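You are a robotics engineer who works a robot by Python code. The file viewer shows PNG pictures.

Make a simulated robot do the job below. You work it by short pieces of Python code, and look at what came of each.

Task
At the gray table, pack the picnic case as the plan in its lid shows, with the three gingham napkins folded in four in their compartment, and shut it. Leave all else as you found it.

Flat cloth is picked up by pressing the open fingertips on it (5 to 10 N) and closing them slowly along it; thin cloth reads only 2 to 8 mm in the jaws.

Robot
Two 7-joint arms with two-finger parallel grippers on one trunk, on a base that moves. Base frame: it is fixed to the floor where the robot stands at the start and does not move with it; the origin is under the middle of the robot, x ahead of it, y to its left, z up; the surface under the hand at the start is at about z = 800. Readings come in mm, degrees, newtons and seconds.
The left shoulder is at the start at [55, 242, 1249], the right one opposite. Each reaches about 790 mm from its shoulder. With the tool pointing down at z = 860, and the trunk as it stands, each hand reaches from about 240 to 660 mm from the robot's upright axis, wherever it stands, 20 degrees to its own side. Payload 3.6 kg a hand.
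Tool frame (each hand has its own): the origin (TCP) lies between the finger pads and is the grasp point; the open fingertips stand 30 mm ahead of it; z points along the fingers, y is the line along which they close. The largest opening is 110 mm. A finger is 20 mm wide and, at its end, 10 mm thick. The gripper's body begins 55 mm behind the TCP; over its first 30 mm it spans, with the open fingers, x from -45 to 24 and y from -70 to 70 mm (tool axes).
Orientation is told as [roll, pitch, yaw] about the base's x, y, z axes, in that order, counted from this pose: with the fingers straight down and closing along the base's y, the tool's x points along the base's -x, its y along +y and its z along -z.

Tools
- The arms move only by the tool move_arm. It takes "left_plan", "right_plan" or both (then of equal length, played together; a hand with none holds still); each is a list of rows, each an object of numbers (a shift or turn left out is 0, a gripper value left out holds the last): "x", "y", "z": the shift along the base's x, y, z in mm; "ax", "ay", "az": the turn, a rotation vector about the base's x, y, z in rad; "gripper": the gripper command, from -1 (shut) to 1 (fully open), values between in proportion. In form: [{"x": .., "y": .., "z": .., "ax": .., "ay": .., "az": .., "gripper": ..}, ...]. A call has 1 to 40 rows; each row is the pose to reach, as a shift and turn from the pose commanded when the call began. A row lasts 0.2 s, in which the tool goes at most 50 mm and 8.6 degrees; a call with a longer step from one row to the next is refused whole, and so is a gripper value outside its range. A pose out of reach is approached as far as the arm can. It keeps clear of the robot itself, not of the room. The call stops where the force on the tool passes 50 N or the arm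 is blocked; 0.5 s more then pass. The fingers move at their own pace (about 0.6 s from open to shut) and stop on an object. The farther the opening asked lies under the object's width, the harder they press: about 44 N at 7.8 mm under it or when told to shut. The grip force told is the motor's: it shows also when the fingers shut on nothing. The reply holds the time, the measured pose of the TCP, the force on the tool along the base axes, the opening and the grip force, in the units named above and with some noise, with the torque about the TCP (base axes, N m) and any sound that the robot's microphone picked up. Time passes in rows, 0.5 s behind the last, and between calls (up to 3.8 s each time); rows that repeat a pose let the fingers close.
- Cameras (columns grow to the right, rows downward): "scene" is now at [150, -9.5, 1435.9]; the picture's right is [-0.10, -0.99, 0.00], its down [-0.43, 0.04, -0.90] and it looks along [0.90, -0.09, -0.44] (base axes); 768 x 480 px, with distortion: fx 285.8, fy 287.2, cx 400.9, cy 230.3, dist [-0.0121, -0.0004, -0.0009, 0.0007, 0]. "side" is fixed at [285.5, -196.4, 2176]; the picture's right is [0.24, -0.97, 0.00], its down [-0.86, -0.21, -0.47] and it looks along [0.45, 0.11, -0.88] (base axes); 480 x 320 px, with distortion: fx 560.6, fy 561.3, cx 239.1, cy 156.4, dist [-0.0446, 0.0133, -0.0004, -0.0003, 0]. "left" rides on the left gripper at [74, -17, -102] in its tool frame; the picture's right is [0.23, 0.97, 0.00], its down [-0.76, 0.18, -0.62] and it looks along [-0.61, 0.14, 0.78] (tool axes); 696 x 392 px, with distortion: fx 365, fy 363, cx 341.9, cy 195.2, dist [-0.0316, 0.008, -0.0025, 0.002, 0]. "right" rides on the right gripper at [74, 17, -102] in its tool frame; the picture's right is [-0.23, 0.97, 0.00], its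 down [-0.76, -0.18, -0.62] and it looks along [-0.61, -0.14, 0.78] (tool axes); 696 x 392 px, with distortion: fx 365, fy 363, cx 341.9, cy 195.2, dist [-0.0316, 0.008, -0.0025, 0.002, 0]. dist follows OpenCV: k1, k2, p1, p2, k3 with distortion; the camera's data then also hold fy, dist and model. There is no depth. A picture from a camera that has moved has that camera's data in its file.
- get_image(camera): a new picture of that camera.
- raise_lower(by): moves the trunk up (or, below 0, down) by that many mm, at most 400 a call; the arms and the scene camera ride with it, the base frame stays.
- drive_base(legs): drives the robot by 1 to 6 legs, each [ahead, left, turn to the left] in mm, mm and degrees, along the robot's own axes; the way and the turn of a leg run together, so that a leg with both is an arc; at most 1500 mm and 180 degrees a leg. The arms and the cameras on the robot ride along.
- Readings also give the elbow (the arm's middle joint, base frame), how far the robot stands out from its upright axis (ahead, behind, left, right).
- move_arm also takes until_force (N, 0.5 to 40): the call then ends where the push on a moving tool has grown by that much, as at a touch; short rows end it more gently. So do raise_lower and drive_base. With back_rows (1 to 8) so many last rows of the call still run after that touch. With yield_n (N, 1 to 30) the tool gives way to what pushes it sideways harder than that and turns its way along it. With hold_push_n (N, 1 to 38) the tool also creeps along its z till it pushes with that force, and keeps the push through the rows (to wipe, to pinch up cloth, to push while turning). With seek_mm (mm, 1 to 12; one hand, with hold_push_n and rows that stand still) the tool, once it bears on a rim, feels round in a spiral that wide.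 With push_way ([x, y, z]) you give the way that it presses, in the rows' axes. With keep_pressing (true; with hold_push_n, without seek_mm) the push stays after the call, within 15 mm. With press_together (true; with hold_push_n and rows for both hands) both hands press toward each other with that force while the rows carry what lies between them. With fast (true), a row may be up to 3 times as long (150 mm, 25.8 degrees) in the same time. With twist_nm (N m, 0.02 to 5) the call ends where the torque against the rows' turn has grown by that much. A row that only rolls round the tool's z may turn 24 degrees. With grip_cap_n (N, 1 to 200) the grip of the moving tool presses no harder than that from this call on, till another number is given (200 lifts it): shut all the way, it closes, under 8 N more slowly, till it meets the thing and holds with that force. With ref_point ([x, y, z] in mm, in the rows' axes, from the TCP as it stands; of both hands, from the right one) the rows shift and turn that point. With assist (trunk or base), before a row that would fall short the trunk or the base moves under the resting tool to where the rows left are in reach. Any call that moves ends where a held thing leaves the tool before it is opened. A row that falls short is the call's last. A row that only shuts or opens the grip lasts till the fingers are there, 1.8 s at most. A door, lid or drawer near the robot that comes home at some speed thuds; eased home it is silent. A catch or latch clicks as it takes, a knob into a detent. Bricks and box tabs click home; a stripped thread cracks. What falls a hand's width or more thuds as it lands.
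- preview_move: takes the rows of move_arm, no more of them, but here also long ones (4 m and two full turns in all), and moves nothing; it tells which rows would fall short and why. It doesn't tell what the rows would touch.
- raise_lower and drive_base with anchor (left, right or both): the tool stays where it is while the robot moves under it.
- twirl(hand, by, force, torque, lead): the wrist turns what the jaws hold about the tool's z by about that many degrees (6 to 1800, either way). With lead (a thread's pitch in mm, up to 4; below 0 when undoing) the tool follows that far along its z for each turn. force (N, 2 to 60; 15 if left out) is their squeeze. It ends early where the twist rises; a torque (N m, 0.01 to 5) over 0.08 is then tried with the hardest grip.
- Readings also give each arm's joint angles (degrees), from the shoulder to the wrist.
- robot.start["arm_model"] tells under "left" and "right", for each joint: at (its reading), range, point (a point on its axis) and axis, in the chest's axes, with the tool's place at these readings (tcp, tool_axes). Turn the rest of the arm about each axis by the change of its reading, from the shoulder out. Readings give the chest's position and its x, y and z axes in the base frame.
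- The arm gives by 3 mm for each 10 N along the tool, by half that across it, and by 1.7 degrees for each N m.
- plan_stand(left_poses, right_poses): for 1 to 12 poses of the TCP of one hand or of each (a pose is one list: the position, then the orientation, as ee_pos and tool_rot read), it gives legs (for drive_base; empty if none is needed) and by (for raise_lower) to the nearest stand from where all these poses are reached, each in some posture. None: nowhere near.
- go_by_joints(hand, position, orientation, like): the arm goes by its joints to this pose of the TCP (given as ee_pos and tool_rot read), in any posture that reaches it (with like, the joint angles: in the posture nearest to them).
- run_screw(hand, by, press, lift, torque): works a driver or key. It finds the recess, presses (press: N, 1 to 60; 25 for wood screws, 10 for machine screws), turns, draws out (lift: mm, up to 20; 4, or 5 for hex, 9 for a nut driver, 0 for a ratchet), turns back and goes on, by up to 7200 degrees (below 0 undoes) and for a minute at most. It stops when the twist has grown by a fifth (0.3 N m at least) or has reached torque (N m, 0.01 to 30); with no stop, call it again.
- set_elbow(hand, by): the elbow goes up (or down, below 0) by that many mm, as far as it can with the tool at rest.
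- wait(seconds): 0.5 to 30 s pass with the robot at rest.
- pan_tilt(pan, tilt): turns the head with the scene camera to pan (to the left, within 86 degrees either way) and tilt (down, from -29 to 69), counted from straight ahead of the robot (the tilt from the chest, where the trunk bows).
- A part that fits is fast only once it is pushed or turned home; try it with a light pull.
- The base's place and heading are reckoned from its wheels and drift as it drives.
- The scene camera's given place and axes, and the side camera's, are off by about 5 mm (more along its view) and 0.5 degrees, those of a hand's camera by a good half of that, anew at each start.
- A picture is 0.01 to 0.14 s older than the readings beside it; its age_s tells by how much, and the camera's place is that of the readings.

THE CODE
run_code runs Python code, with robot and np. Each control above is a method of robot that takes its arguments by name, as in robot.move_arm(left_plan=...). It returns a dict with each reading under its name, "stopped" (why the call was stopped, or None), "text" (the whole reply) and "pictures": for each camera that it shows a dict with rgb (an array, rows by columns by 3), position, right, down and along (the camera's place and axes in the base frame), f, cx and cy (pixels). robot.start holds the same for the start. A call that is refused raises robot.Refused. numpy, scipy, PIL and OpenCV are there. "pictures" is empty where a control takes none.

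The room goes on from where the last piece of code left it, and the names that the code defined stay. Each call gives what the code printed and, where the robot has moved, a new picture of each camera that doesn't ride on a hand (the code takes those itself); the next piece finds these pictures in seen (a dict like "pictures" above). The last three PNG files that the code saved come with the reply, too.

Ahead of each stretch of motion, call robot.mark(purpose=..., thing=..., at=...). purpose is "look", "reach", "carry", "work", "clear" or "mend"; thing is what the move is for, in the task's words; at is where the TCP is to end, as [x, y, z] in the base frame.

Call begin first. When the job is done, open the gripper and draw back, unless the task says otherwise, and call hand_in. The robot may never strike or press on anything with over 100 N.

Request:
begin()

```text
The code runs in /workdir/runs/start0.
t: 0.0
left_ee_pos: [390.6, 131.2, 1166.5]
left_tool_rot: [-0.3, 0.0, -0.1]
left_force: [0.0, 0.0, 0.0]
left_wrist_torque: [0.0, 0.0, 0.0]
left_gripper_width: 110.1
left_finger_force: 0.0
left_joint angles: [112.1, 37.5, -88.5, 115.8, -111.6, 115.7, -139.4]
left_elbow: [308.8, 407.9, 1325.0]
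right_ee_pos: [364.3, -189.8, 1192.7]
right_tool_rot: [-0.1, 0.5, 0.0]
right_force: [0.0, 0.0, 0.0]
right_wrist_torque: [0.0, 0.0, 0.0]
right_gripper_width: 110.1
right_finger_force: 0.1
right_joint angles: [113.6, 48.5, -83.8, 122.0, -112.4, 124.7, -147.6]
right_elbow: [271.0, -456.0, 1323.0]
trunk travel left (down, up): [-364.0, 399.0]
robot x, y, heading: [0.6, -0.2, 0.2]
stands out: [450.0, 270.0, 470.0, 520.0]
chest position: [35.4, -0.2, 1250.8]
chest axes: [[0.9953, 0.0, -0.0966], [0.0, 1.0, 0.0], [0.0966, 0.0, 0.9953]]
head pan, tilt: [-5.7, 25.8]
at 0 s; pictures: scene, side
```

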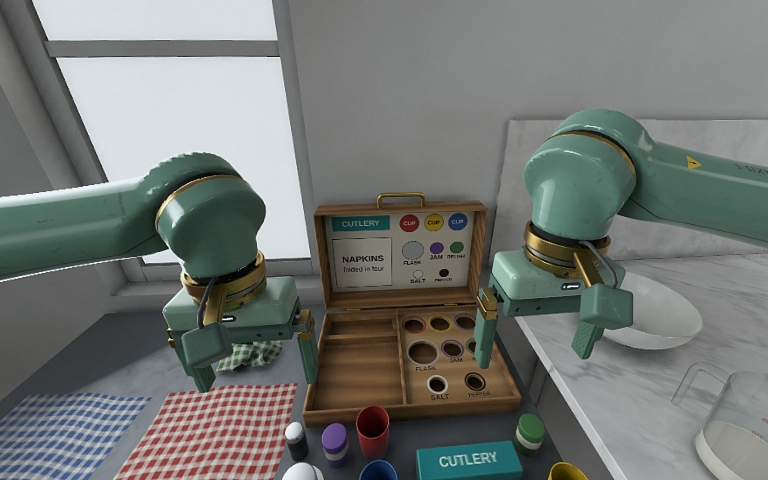

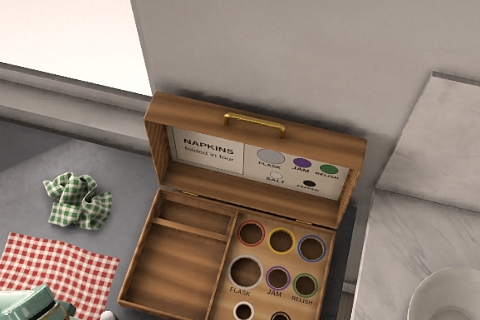

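```python
import os, json
from PIL import Image
import cv2
print(os.getcwd())
print(robot.start.keys())
def save(p,name,scale=1,crop=None):
    im=Image.fromarray(p['rgb'] if isinstance(p,dict) else p)
    if crop: im=im.crop(crop)
    if scale!=1: im=im.resize((int(im.width*scale),int(im.height*scale)),Image.LANCZOS)
    im.save(name)
P={}
for c in ['scene','side','left','right']:
    r=robot.get_image(camera=c)
    P[c]=r['pictures'][c]
    print(c,{k:v for k,v in P[c].items() if k!='rgb'})
save(P['scene'],'scene0.png',2)
save(P['left'],'left0.png',2)
save(P['right'],'right0.png',2)
print(robot.start['arm_model'])
```

```text
/workdir/runs/start0
dict_keys(['stopped', 'text', 't', 'left_ee_pos', 'left_tool_rot', 'left_force', 'left_wrist_torque', 'left_gripper_width', 'left_finger_force', 'left_joint angles', 'left_elbow', 'right_ee_pos', 'right_tool_rot', 'right_force', 'right_wrist_torque', 'right_gripper_width', 'right_finger_force', 'right_joint angles', 'right_elbow', 'trunk travel left (down, up)', 'robot x, y, heading', 'stands out', 'chest position', 'chest axes', 'head pan, tilt', 'pictures', 'arm_model'])
scene {'position': array([ 150. ,   -9.5, 1435.9]), 'right': array([-0.0996, -0.995 ,  0.    ]), 'down': array([-0.4335,  0.0434, -0.9001]), 'along': array([ 0.8956, -0.0896, -0.4357]), 'f': 285.8, 'cx': 400.9, 'cy': 230.3, 'fy': 287.2, 'dist': array([-0.0121, -0.0004, -0.0009,  0.0007,  0.    ]), 'model': 'radial', 'age_s': 0.05}
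side {'position': array([ 285.5, -196.4, 2176. ]), 'right': array([ 0.2404, -0.9707,  0.    ]), 'down': array([-0.8579, -0.2124, -0.4679]), 'along': array([ 0.4542,  0.1125, -0.8838]), 'f': 560.6, 'cx': 239.1, 'cy': 156.4, 'fy': 561.3, 'dist': array([-0.0446,  0.0133, -0.0004, -0.0003,  0.    ]), 'model': 'radial', 'age_s': 0.042}
left {'position': array([ 316.2,  113.8, 1269.2]), 'right': array([-0.226 ,  0.9741, -0.0052]), 'down': array([0.7628, 0.1803, 0.621 ]), 'along': array([ 0.6059,  0.1366, -0.7837]), 'f': 365.0, 'cx': 341.9, 'cy': 195.2, 'fy': 363.0, 'dist': array([-0.0316,  0.008 , -0.0025,  0.002 ,  0.    ]), 'model': 'radial', 'age_s': 0.036}
right {'position': array([ 292.2, -173. , 1295.4]), 'right': array([ 0.2258,  0.9741, -0.0039]), 'down': array([ 0.7678, -0.1755,  0.6161]), 'along': array([ 0.5996, -0.1422, -0.7876]), 'f': 365.0, 'cx': 341.9, 'cy': 195.2, 'fy': 363.0, 'dist': array([-0.0316,  0.008 , -0.0025,  0.002 ,  0.    ]), 'model': 'radial', 'age_s': 0.043}
{'left': {'at': [112.1, 37.45, -88.53, 115.79, -111.56, 115.66, -139.41], 'range': [[-66.0, 170.0], [-23.0, 147.0], [-147.0, 147.0], [2.0, 144.0], [-164.0, 164.0], [-164.0, 164.0], [-172.0, 172.0]], 'point': [[19.4, 173.7, 0.2], [19.4, 241.7, 0.2], [88.2, 298.7, 28.2], [265.0, 408.3, 100.9], [307.7, 324.0, 120.9], [342.7, 132.2, 140.0], [348.0, 131.9, 85.2]], 'axis': [[0.0, -1.0, 0.0], [-0.3766, 0.0, 0.9264], [-0.7354, -0.6081, -0.299], [0.3909, -0.0203, -0.9202], [-0.1783, 0.9791, -0.0974], [0.5136, 0.659, 0.5495], [-0.0975, 0.0052, 0.9952]], 'slides': [False, False, False, False, False, False, False], 'tcp': [361.2, 131.3, -49.1], 'tool_axes': [[-0.9952, 0.0019, -0.0975], [0.0024, 1.0, -0.0049], [0.0975, -0.0052, -0.9952]]}, 'right': {'at': [113.59, 48.52, -83.79, 122.04, -112.39, 124.74, -147.64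], 'range': [[-66.0, 170.0], [-23.0, 147.0], [-147.0, 147.0], [2.0, 144.0], [-164.0, 164.0], [-164.0, 164.0], [-172.0, 172.0]], 'point': [[19.4, -173.6, 0.2], [19.4, -241.7, 0.2], [76.2, -311.8, 25.1], [227.4, -456.2, 94.6], [272.5, -376.5, 125.4], [315.6, -189.3, 163.8], [320.5, -189.4, 109.0]], 'axis': [[0.0, -1.0, 0.0], [0.4007, 0.0, -0.9162], [0.6069, -0.7492, 0.2654], [-0.4725, -0.0716, 0.8784], [0.2198, 0.9556, 0.1961], [-0.4175, 0.7304, -0.5406], [0.0892, -0.0014, -0.996]], 'slides': [False, False, False, False, False, False, False], 'tcp': [332.5, -189.6, -25.4], 'tool_axes': [[-0.996, -0.0008, -0.0892], [-0.0007, 1.0, -0.0015], [0.0892, -0.0014, -0.996]]}}
at 0 s; pictures: scene0.png, left0.png, right0.png
```

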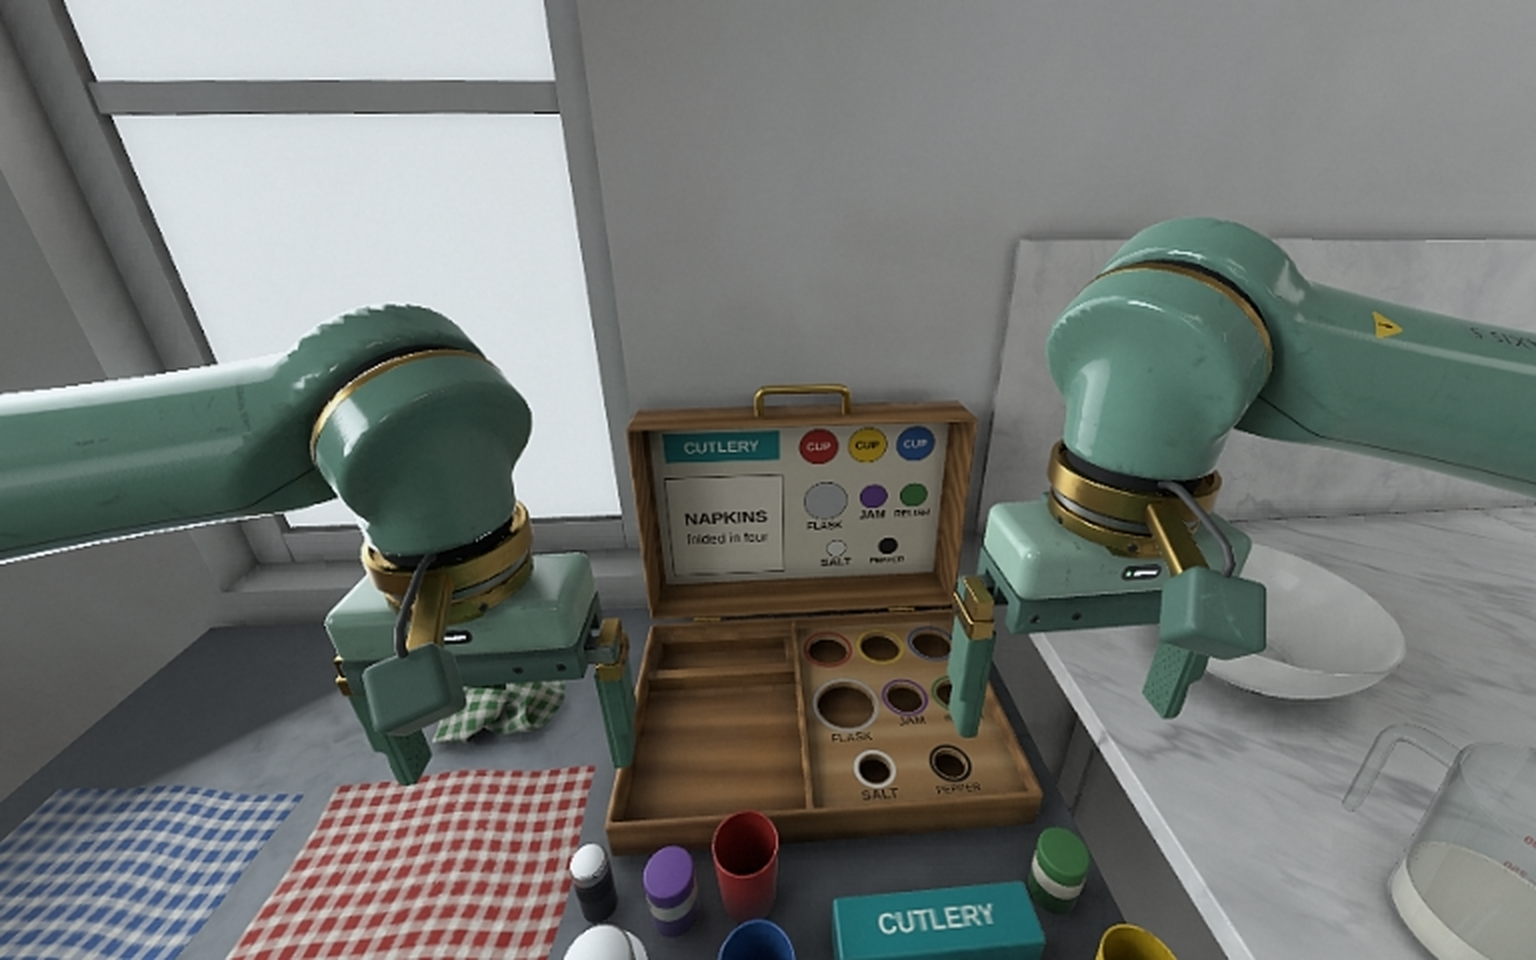

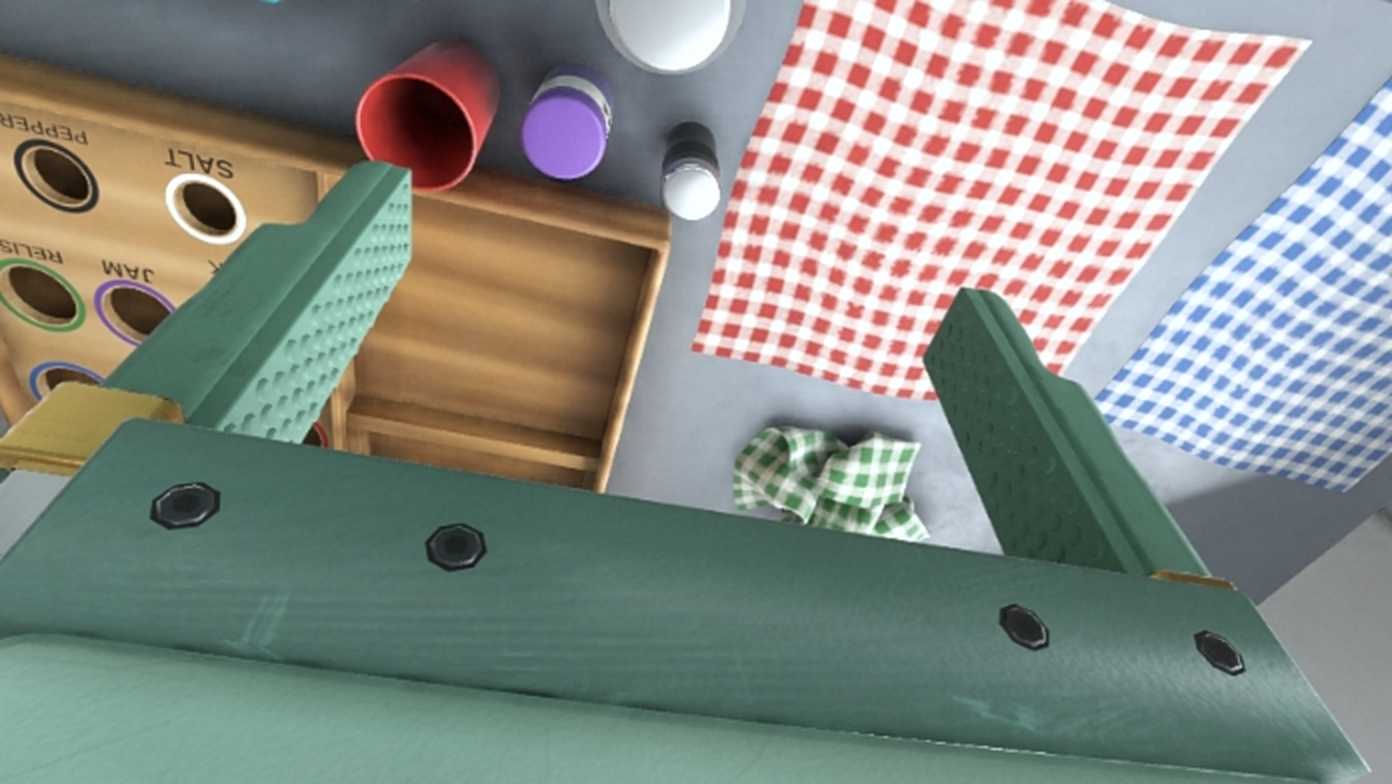

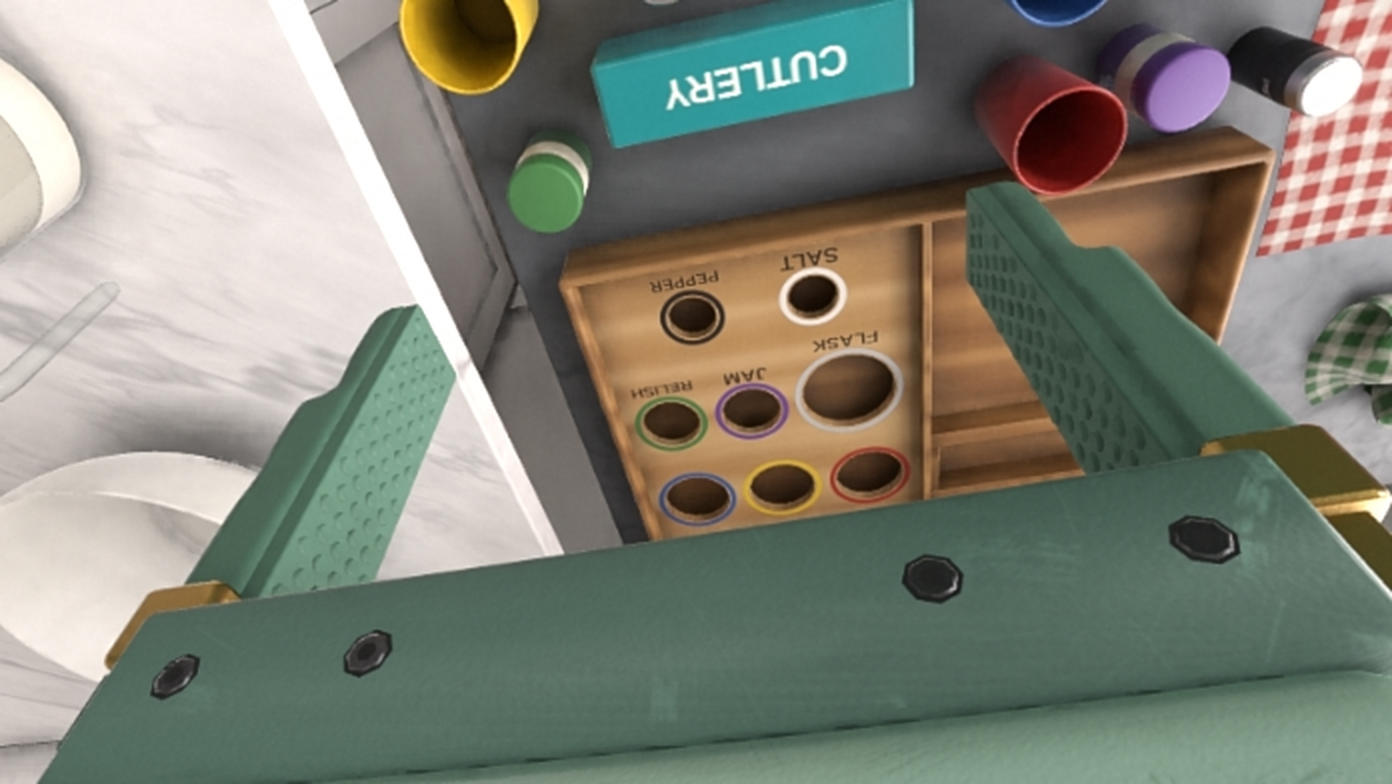

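```python
robot.mark(purpose="look",thing="things on the gray table",at=[390.6,131.2,1166.5])
r=robot.pan_tilt(pan=8,tilt=58)
print(r['text'])
S1=robot.get_image(camera='scene')['pictures']['scene']
print({k:v for k,v in S1.items() if k!='rgb'})
save(S1,'scene1.png',2)
save(P['side'],'side0.png',3)
```

```text
t: 1.4
left_ee_pos: [390.6, 131.2, 1166.5]
left_tool_rot: [-0.3, 0.0, -0.1]
left_force: [0.1, 0.2, 0.0]
left_wrist_torque: [-0.02, 0.01, 0.0]
left_gripper_width: 110.1
left_finger_force: 0.1
left_joint angles: [112.1, 37.4, -88.5, 115.8, -111.6, 115.7, -139.4]
left_elbow: [308.8, 407.9, 1325.0]
right_ee_pos: [364.2, -189.8, 1192.7]
right_tool_rot: [-0.1, 0.5, 0.0]
right_force: [0.1, 0.0, 0.1]
right_wrist_torque: [0.0, 0.01, 0.0]
right_gripper_width: 110.1
right_finger_force: 0.0
right_joint angles: [113.6, 48.5, -83.8, 122.0, -112.4, 124.7, -147.6]
right_elbow: [271.0, -456.0, 1323.0]
trunk travel left (down, up): [-364.0, 399.0]
robot x, y, heading: [0.6, -0.2, 0.2]
stands out: [450.0, 270.0, 470.0, 520.0]
chest position: [35.4, -0.2, 1250.8]
chest axes: [[0.9953, 0.0, -0.0966], [0.0, 1.0, 0.0], [0.0966, 0.0, 0.9953]]
head pan, tilt: [8.1, 57.9]
{'position': array([ 125.5,    9.9, 1388.2]), 'right': array([ 1.404e-01, -9.901e-01, -1.000e-04]), 'down': array([-0.8393, -0.119 , -0.5304]), 'along': array([ 0.5252,  0.0745, -0.8477]), 'f': 285.8, 'cx': 400.9, 'cy': 230.3, 'fy': 287.2, 'dist': array([-0.0121, -0.0004, -0.0009,  0.0007,  0.    ]), 'model': 'radial', 'age_s': 0.051}
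at 1 s; pictures: scene, side, scene1.png, side0.png
```

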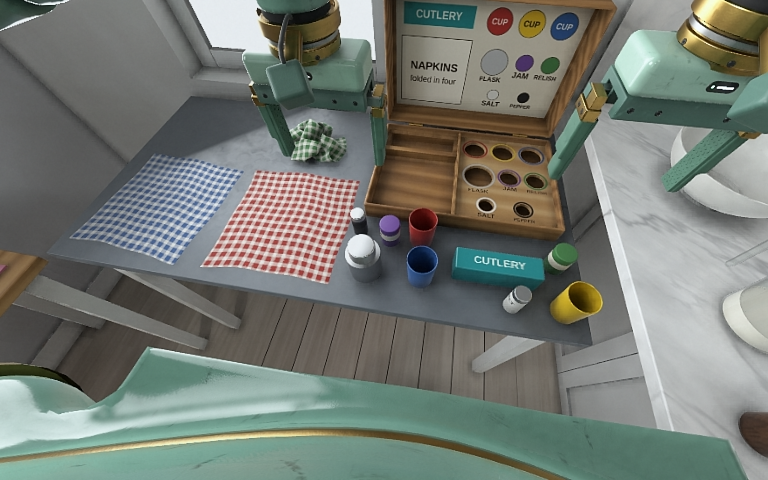

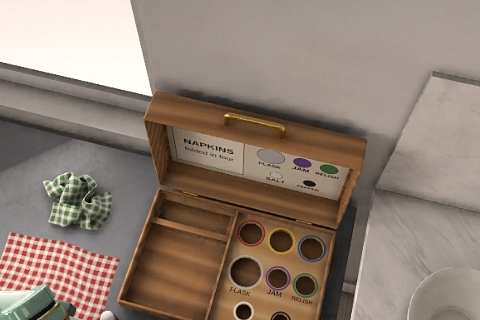

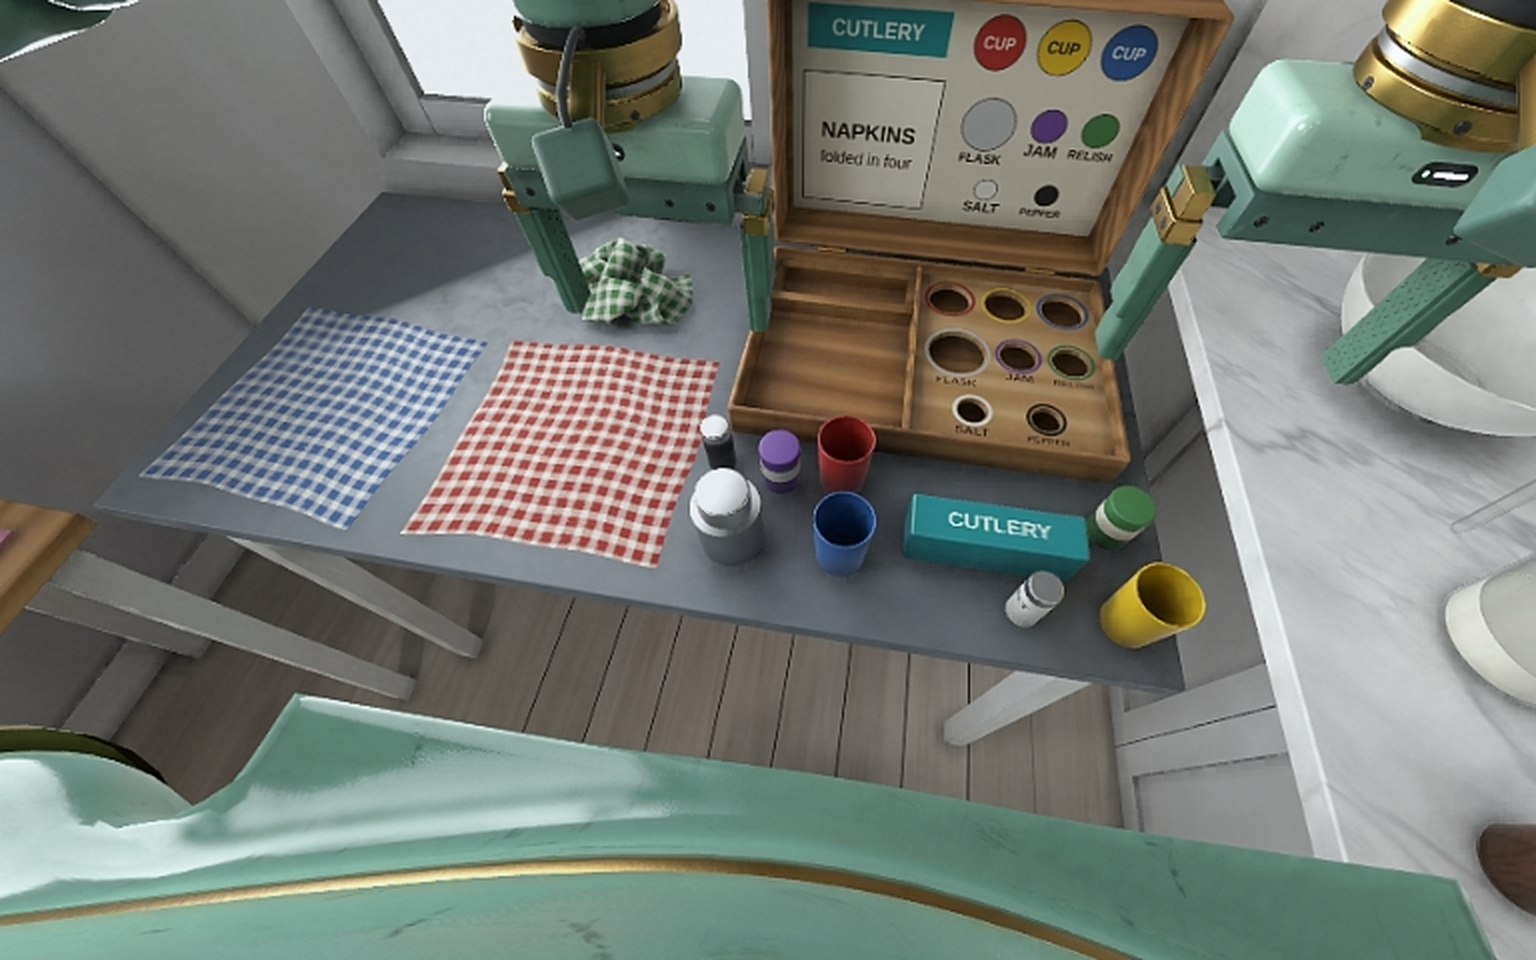

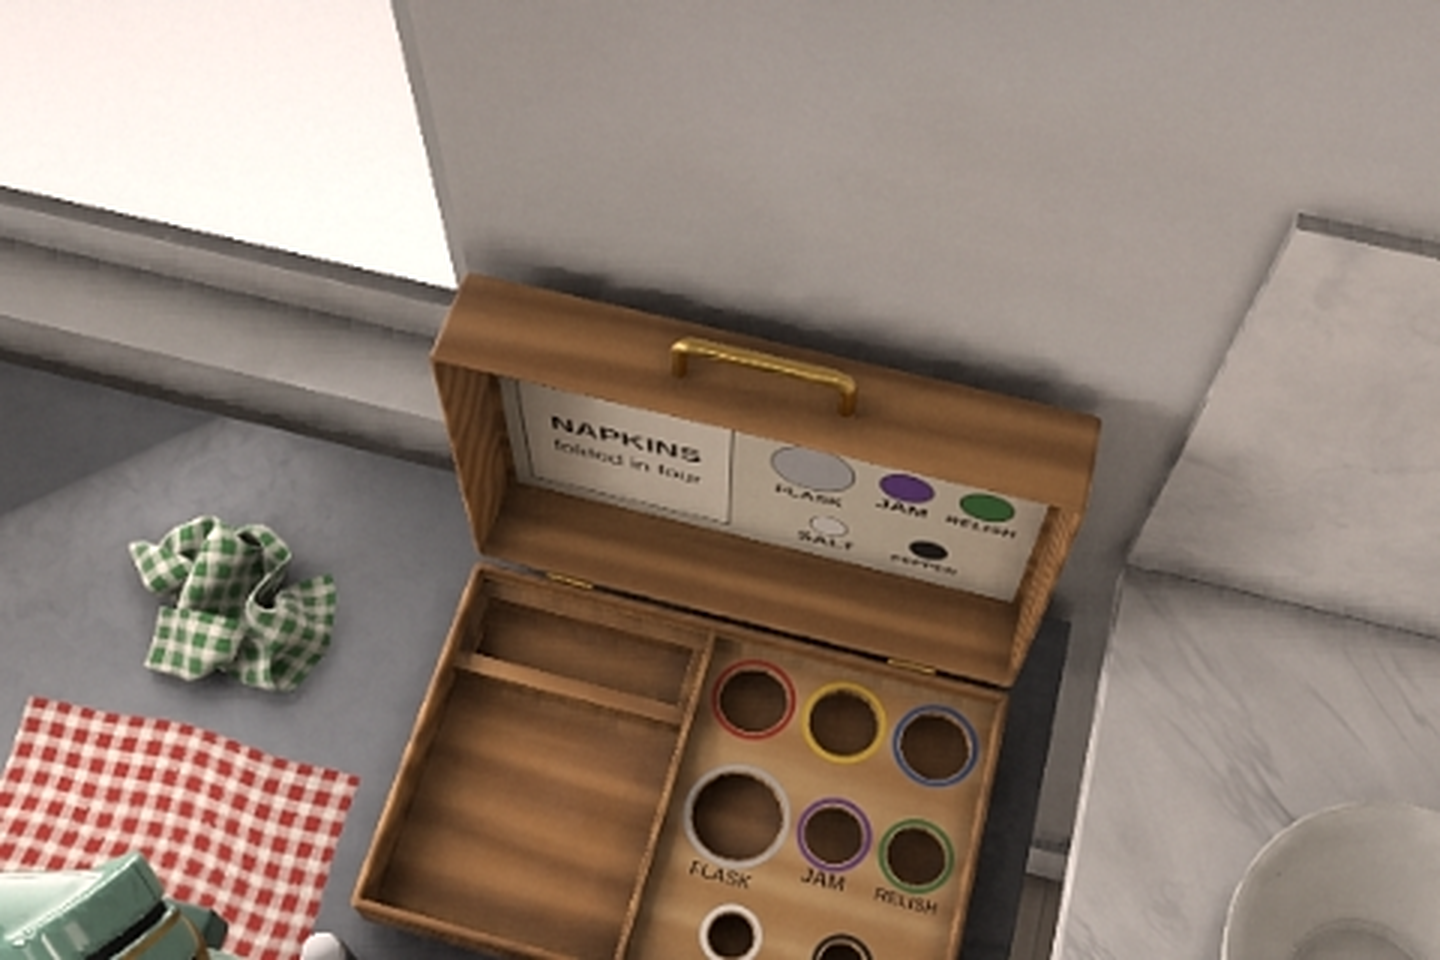

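```python
from scipy.spatial.transform import Rotation as Rot
from scipy.optimize import least_squares
def K(p): return np.array([[p['f'],0,p['cx']],[0,p.get('fy',p['f']),p['cy']],[0,0,1.]])
def Rc(p):
    M=np.array([p['right'],p['down'],p['along']],float)
    U,_,V=np.linalg.svd(M); return U@V
def ray(p,u,v):
    n=cv2.undistortPoints(np.array([[[u,v]]],float),K(p),np.array(p['dist'],float))[0,0]
    d=Rc(p).T@np.array([n[0],n[1],1.]); return np.array(p['position'],float),d/np.linalg.norm(d)
def onz(p,u,v,z):
    o,d=ray(p,u,v); return o+d*(z-o[2])/d[2]
def proj(p,X):
    X=np.atleast_2d(np.array(X,float))
    c=(X-p['position'])@Rc(p).T
    x=c[:,0]/c[:,2]; y=c[:,1]/c[:,2]
    k1,k2,p1,p2,k3=p['dist']; r2=x*x+y*y
    s=1+k1*r2+k2*r2*r2+k3*r2**3
    xd=x*s+2*p1*x*y+p2*(r2+2*x*x); yd=y*s+p1*(r2+2*y*y)+2*p2*x*y
    uv=np.stack([p['f']*xd+p['cx'],p.get('fy',p['f'])*yd+p['cy']],1)
    uv[(c[:,2]<=0)|(r2>5)]=-1e4
    return uv
def tri(obs):
    A=np.zeros((3,3));b=np.zeros(3);rs=[]
    for p,u,v in obs:
        o,d=ray(p,u,v);M=np.eye(3)-np.outer(d,d);A+=M;b+=M@o;rs.append((o,M))
    X=np.linalg.solve(A,b)
    return X.round(1),[round(float(np.linalg.norm(M@(X-o))),1) for o,M in rs]
from PIL import ImageDraw
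def topview(p,z,x0,x1,y0,y1,s=1.5,name=None,grid=50,pts=None):
    # up = +x, left = +y
    H=int((x1-x0)*s);W=int((y1-y0)*s)
    xs=x1-(np.arange(H)+.5)/s; ys=y1-(np.arange(W)+.5)/s
    X,Y=np.meshgrid(xs,ys,indexing='ij')
    uv=proj(p,np.stack([X.ravel(),Y.ravel(),np.full(X.size,z)],1)).astype(np.float32)
    im=cv2.remap(p['rgb'],uv[:,0].reshape(H,W),uv[:,1].reshape(H,W),cv2.INTER_CUBIC)
    if name:
        I=Image.fromarray(im);D=ImageDraw.Draw(I,'RGBA')
        if grid:
            for x in range(int(np.ceil(x0/grid))*grid,int(x1)+1,grid):
                D.line([(0,(x1-x)*s),(W,(x1-x)*s)],fill=(255,255,0,70));D.text((2,(x1-x)*s-11),str(x),fill=(255,255,0,255))
            for y in range(int(np.ceil(y0/grid))*grid,int(y1)+1,grid):
                D.line([((y1-y)*s,0),((y1-y)*s,H)],fill=(255,255,0,70));D.text(((y1-y)*s+2,2),str(y),fill=(255,255,0,255))
        for q in (pts if pts is not None else []):
            u=(y1-q[1])*s;v=(x1-q[0])*s
            D.ellipse([u-3,v-3,u+3,v+3],outline=(255,0,255,255),width=2)
        I.save(name)
    return im
def zoom(p,box,s,name,pts=None,step=10):
    x0,y0,x1,y1=box
    I=Image.fromarray(p['rgb']).crop(box).resize(((x1-x0)*s,(y1-y0)*s),Image.BICUBIC)
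    D=ImageDraw.Draw(I,'RGBA')
    for u in range(int(np.ceil(x0/step))*step,x1,step):
        U=(u-x0+.5)*s; D.line([(U,0),(U,6)],fill=(255,255,0,255)); 
        if u%(2*step)==0: D.text((U+2,6),str(u),fill=(255,255,0,255))
    for v in range(int(np.ceil(y0/step))*step,y1,step):
        V=(v-y0+.5)*s; D.line([(0,V),(6,V)],fill=(255,255,0,255));
        if v%(2*step)==0: D.text((8,V-5),str(v),fill=(255,255,0,255))
    if pts is not None:
        for u,v in proj(p,pts):
            U=(u-x0+.5)*s;V=(v-y0+.5)*s; D.ellipse([U-1.5,V-1.5,U+1.5,V+1.5],fill=(255,0,255,255))
    I.save(name)
S0=P['scene'];L0=P['left'];R0=P['right'];D0=P['side']
h=lambda u,v,s=2:((u+.5)/s-.5,(v+.5)/s-.5)
print('red far right corner',tri([(S1,*h(719,362)),(L0,*h(693,350)),(R0,*h(1257,255)),(D0,*h(359,778,3)),(S0,*h(595,766))]))
print('red far left',tri([(S1,*h(513,342)),(D0,*h(33,697,3)),(S0,*h(338,786))]))
print('red near left',tri([(S1,*h(402,532)),(L0,*h(1311,41))]))
print('salt hole',tri([(S1,*h(972,410)),(L0,*h(205,208)),(R0,*h(812,296)),(D0,*h(731,934,3)),(S0,*h(875,768))]))
print('pepper hole',tri([(S1,*h(1046,420)),(L0,*h(57,176)),(R0,*h(692,317)),(S0,*h(950,764))]))
print('flask hole',tri([(S1,*h(956,353)),(R0,*h(849,390)),(D0,*h(736,815,3)),(S0,*h(846,705))]))
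print('blue hole',tri([(S1,*h(1062,312)),(R0,*h(697,499)),(D0,*h(935,745,3))]))
topview(S1,800,200,950,-450,900,1.1,'top1.png')
```

```text
red far right corner (array([638.1, 197.3, 795.7]), [2.9, 4.2, 5.7, 7.8, 0.7])
red far left (array([637.2, 502.5, 791.9]), [4.2, 5.9, 4.6])
red near left (array([331.8, 497.6, 801.6]), [0.6, 0.6])
salt hole (array([ 574.6, -139.1,  835.3]), [6.2, 5.1, 7.3, 4.1, 3.3])
pepper hole (array([ 573.5, -229.4,  833.2]), [6.8, 5.7, 6.1, 5.2])
flask hole (array([ 675.2, -120.1,  823.1]), [3.8, 8.0, 5.1, 0.9])
blue hole (array([ 770.7, -267.6,  825.9]), [4.6, 8.0, 4.3])
at 1 s; pictures: top1.png
```

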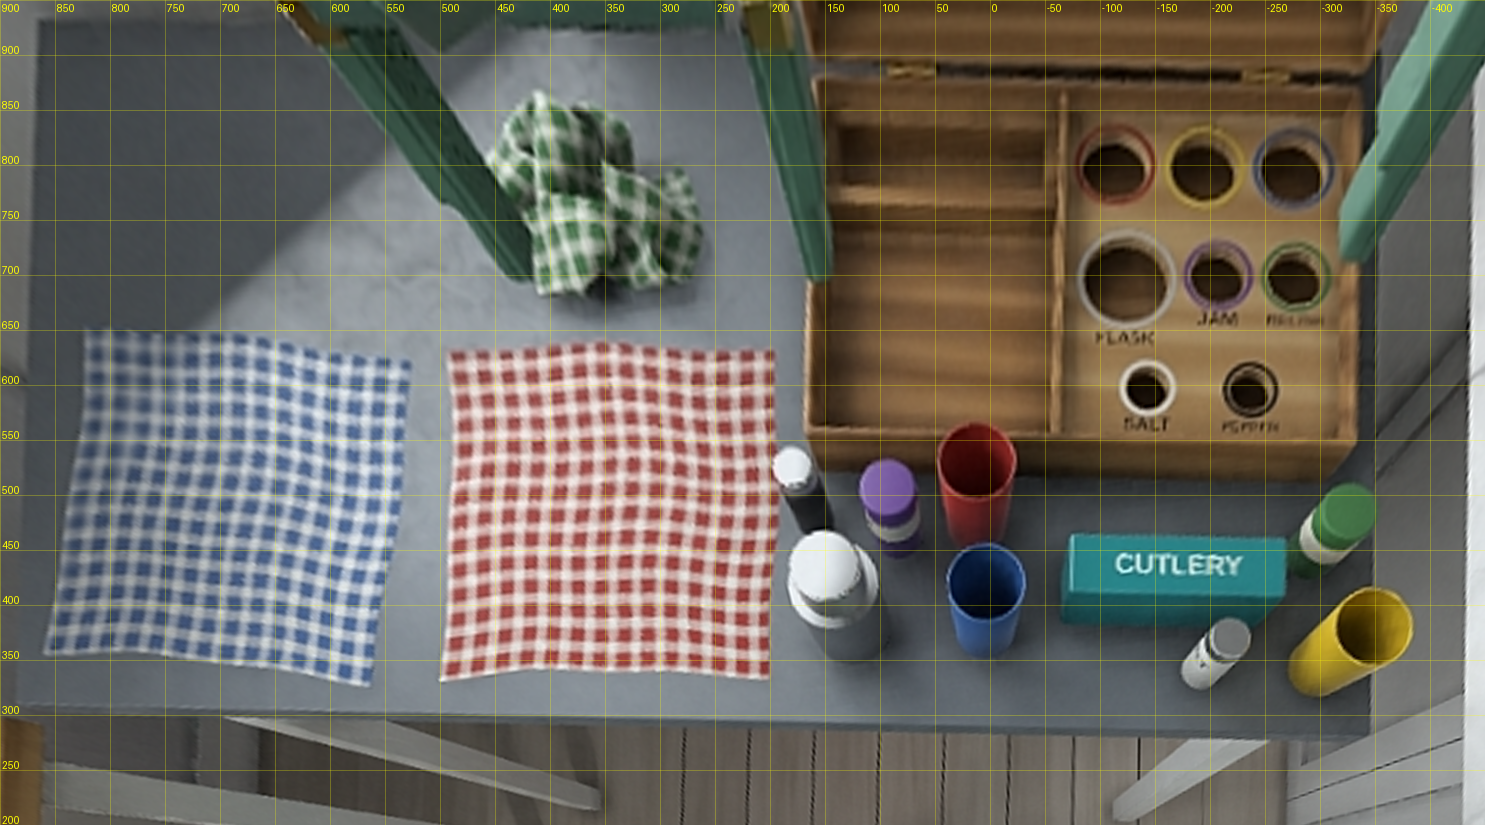

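```python
for poses in ([[770,-110,900,0,0,0],[770,-270,900,0,0,0]],[[770,-110,900,0,0,0],[770,-270,900,0,0,0],[340,-290,900,0,0,0],[380,130,900,0,0,0]],[[770,-110,900,0,-25,0],[770,-270,900,0,-25,0]],[[770,-110,900,0,25,0],[770,-270,900,0,25,0]]):
    try:
        r=robot.plan_stand(right_poses=poses); print(r.get('text'))
    except Exception as e: print('ERR',e)
r=robot.preview_move(right_plan=[dict(x=406,y=0,z=-290)]);print(r['text']); print(r.keys())
zoom(S1,(330,190,480,300),9,'a.png')
zoom(S1,(440,225,620,335),8,'b.png')
zoom(S1,(355,110,580,250),6,'c.png')
```

```text
legs: [[150.0, 0.0, 0.0], [0.0, 0.0, 15.0]]
by: -100.0
legs: [[150.0, 0.0, 0.0], [0.0, 0.0, 60.0]]
by: 0.0
legs: [[150.0, 0.0, 0.0]]
by: -100.0
legs: [[150.0, 0.0, 0.0], [0.0, 0.0, 60.0]]
by: -100.0
right hand would fall short: row 1 (row 1: joint 7 at its end (1 is at the shoulder); short by 206.0 mm and 0.0 degrees; no clear posture reaches the last pose from here; it does with the base 100.0 mm ahead and 0.0 to the left and the trunk moved by -300.0; with assist the robot looks for a place from which the rows are in reach)
dict_keys(['stopped', 'text', 'right hand would fall short', 'pictures'])
at 1 s; pictures: scene, side, a.png, b.png, c.png
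```

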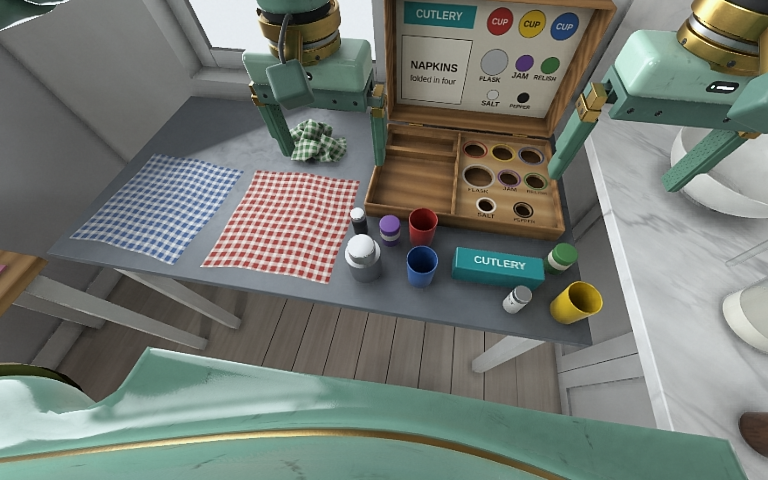

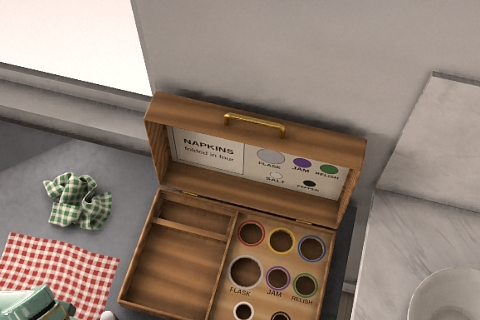

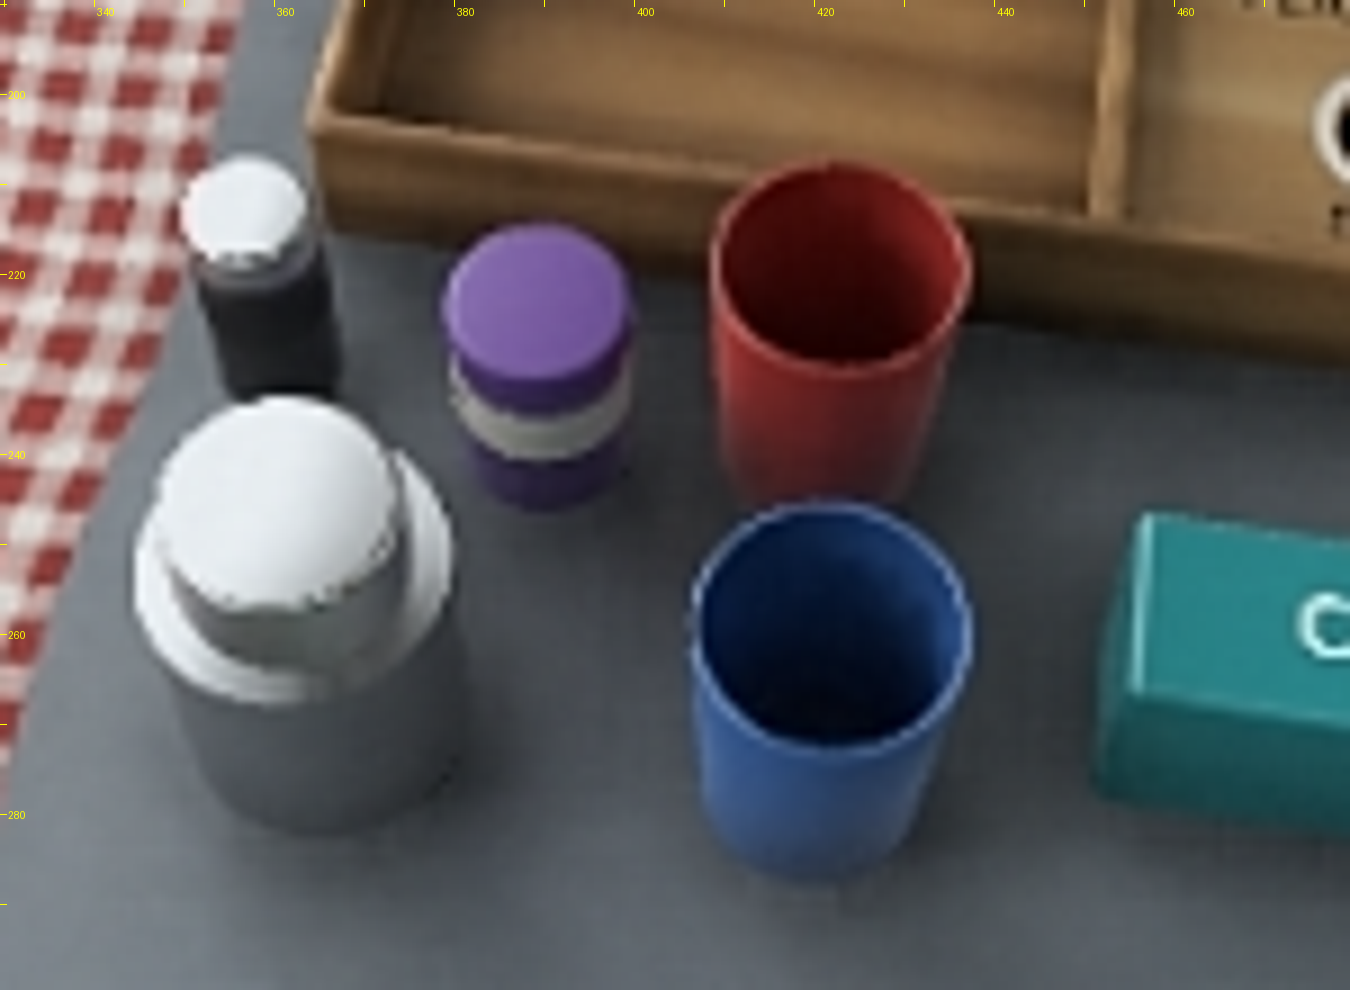

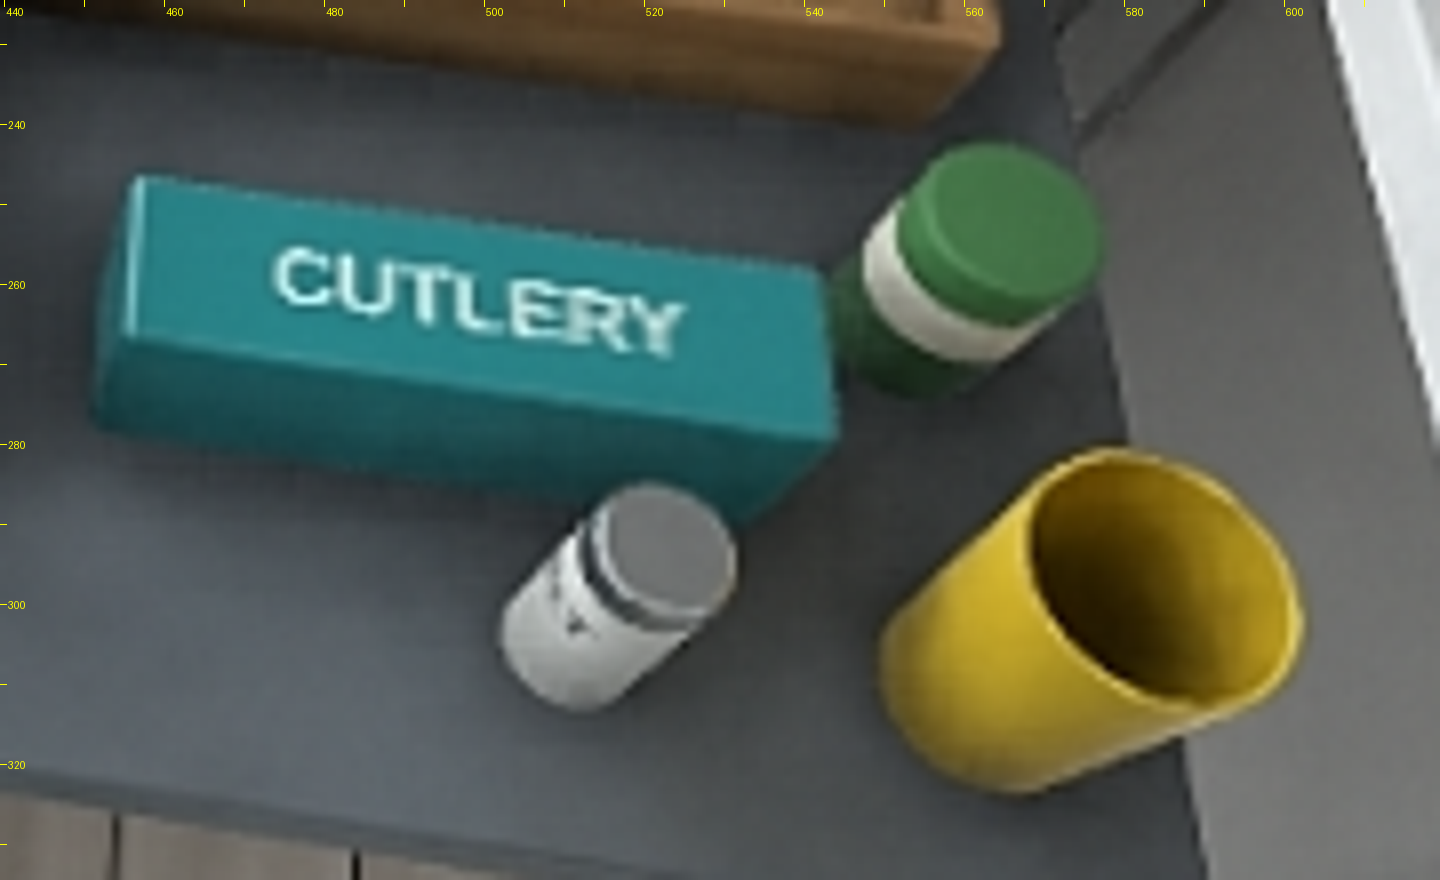

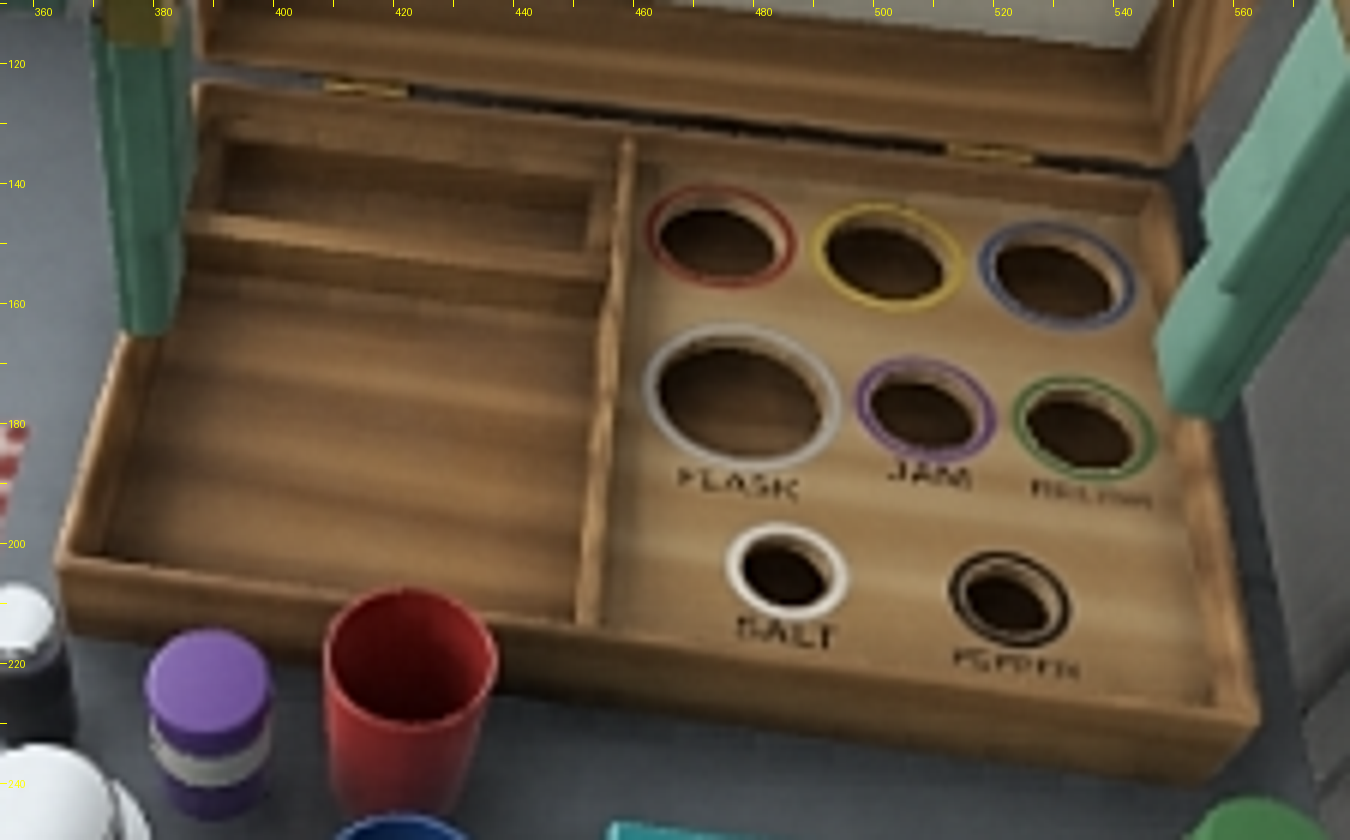

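```python
zoom(R0,(270,50,500,280),6,'a.png')
zoom(R0,(470,0,696,140),6,'b.png')
zoom(L0,(160,0,380,130),6,'c.png')
```

```text
at 1 s; pictures: a.png, b.png, c.png
```

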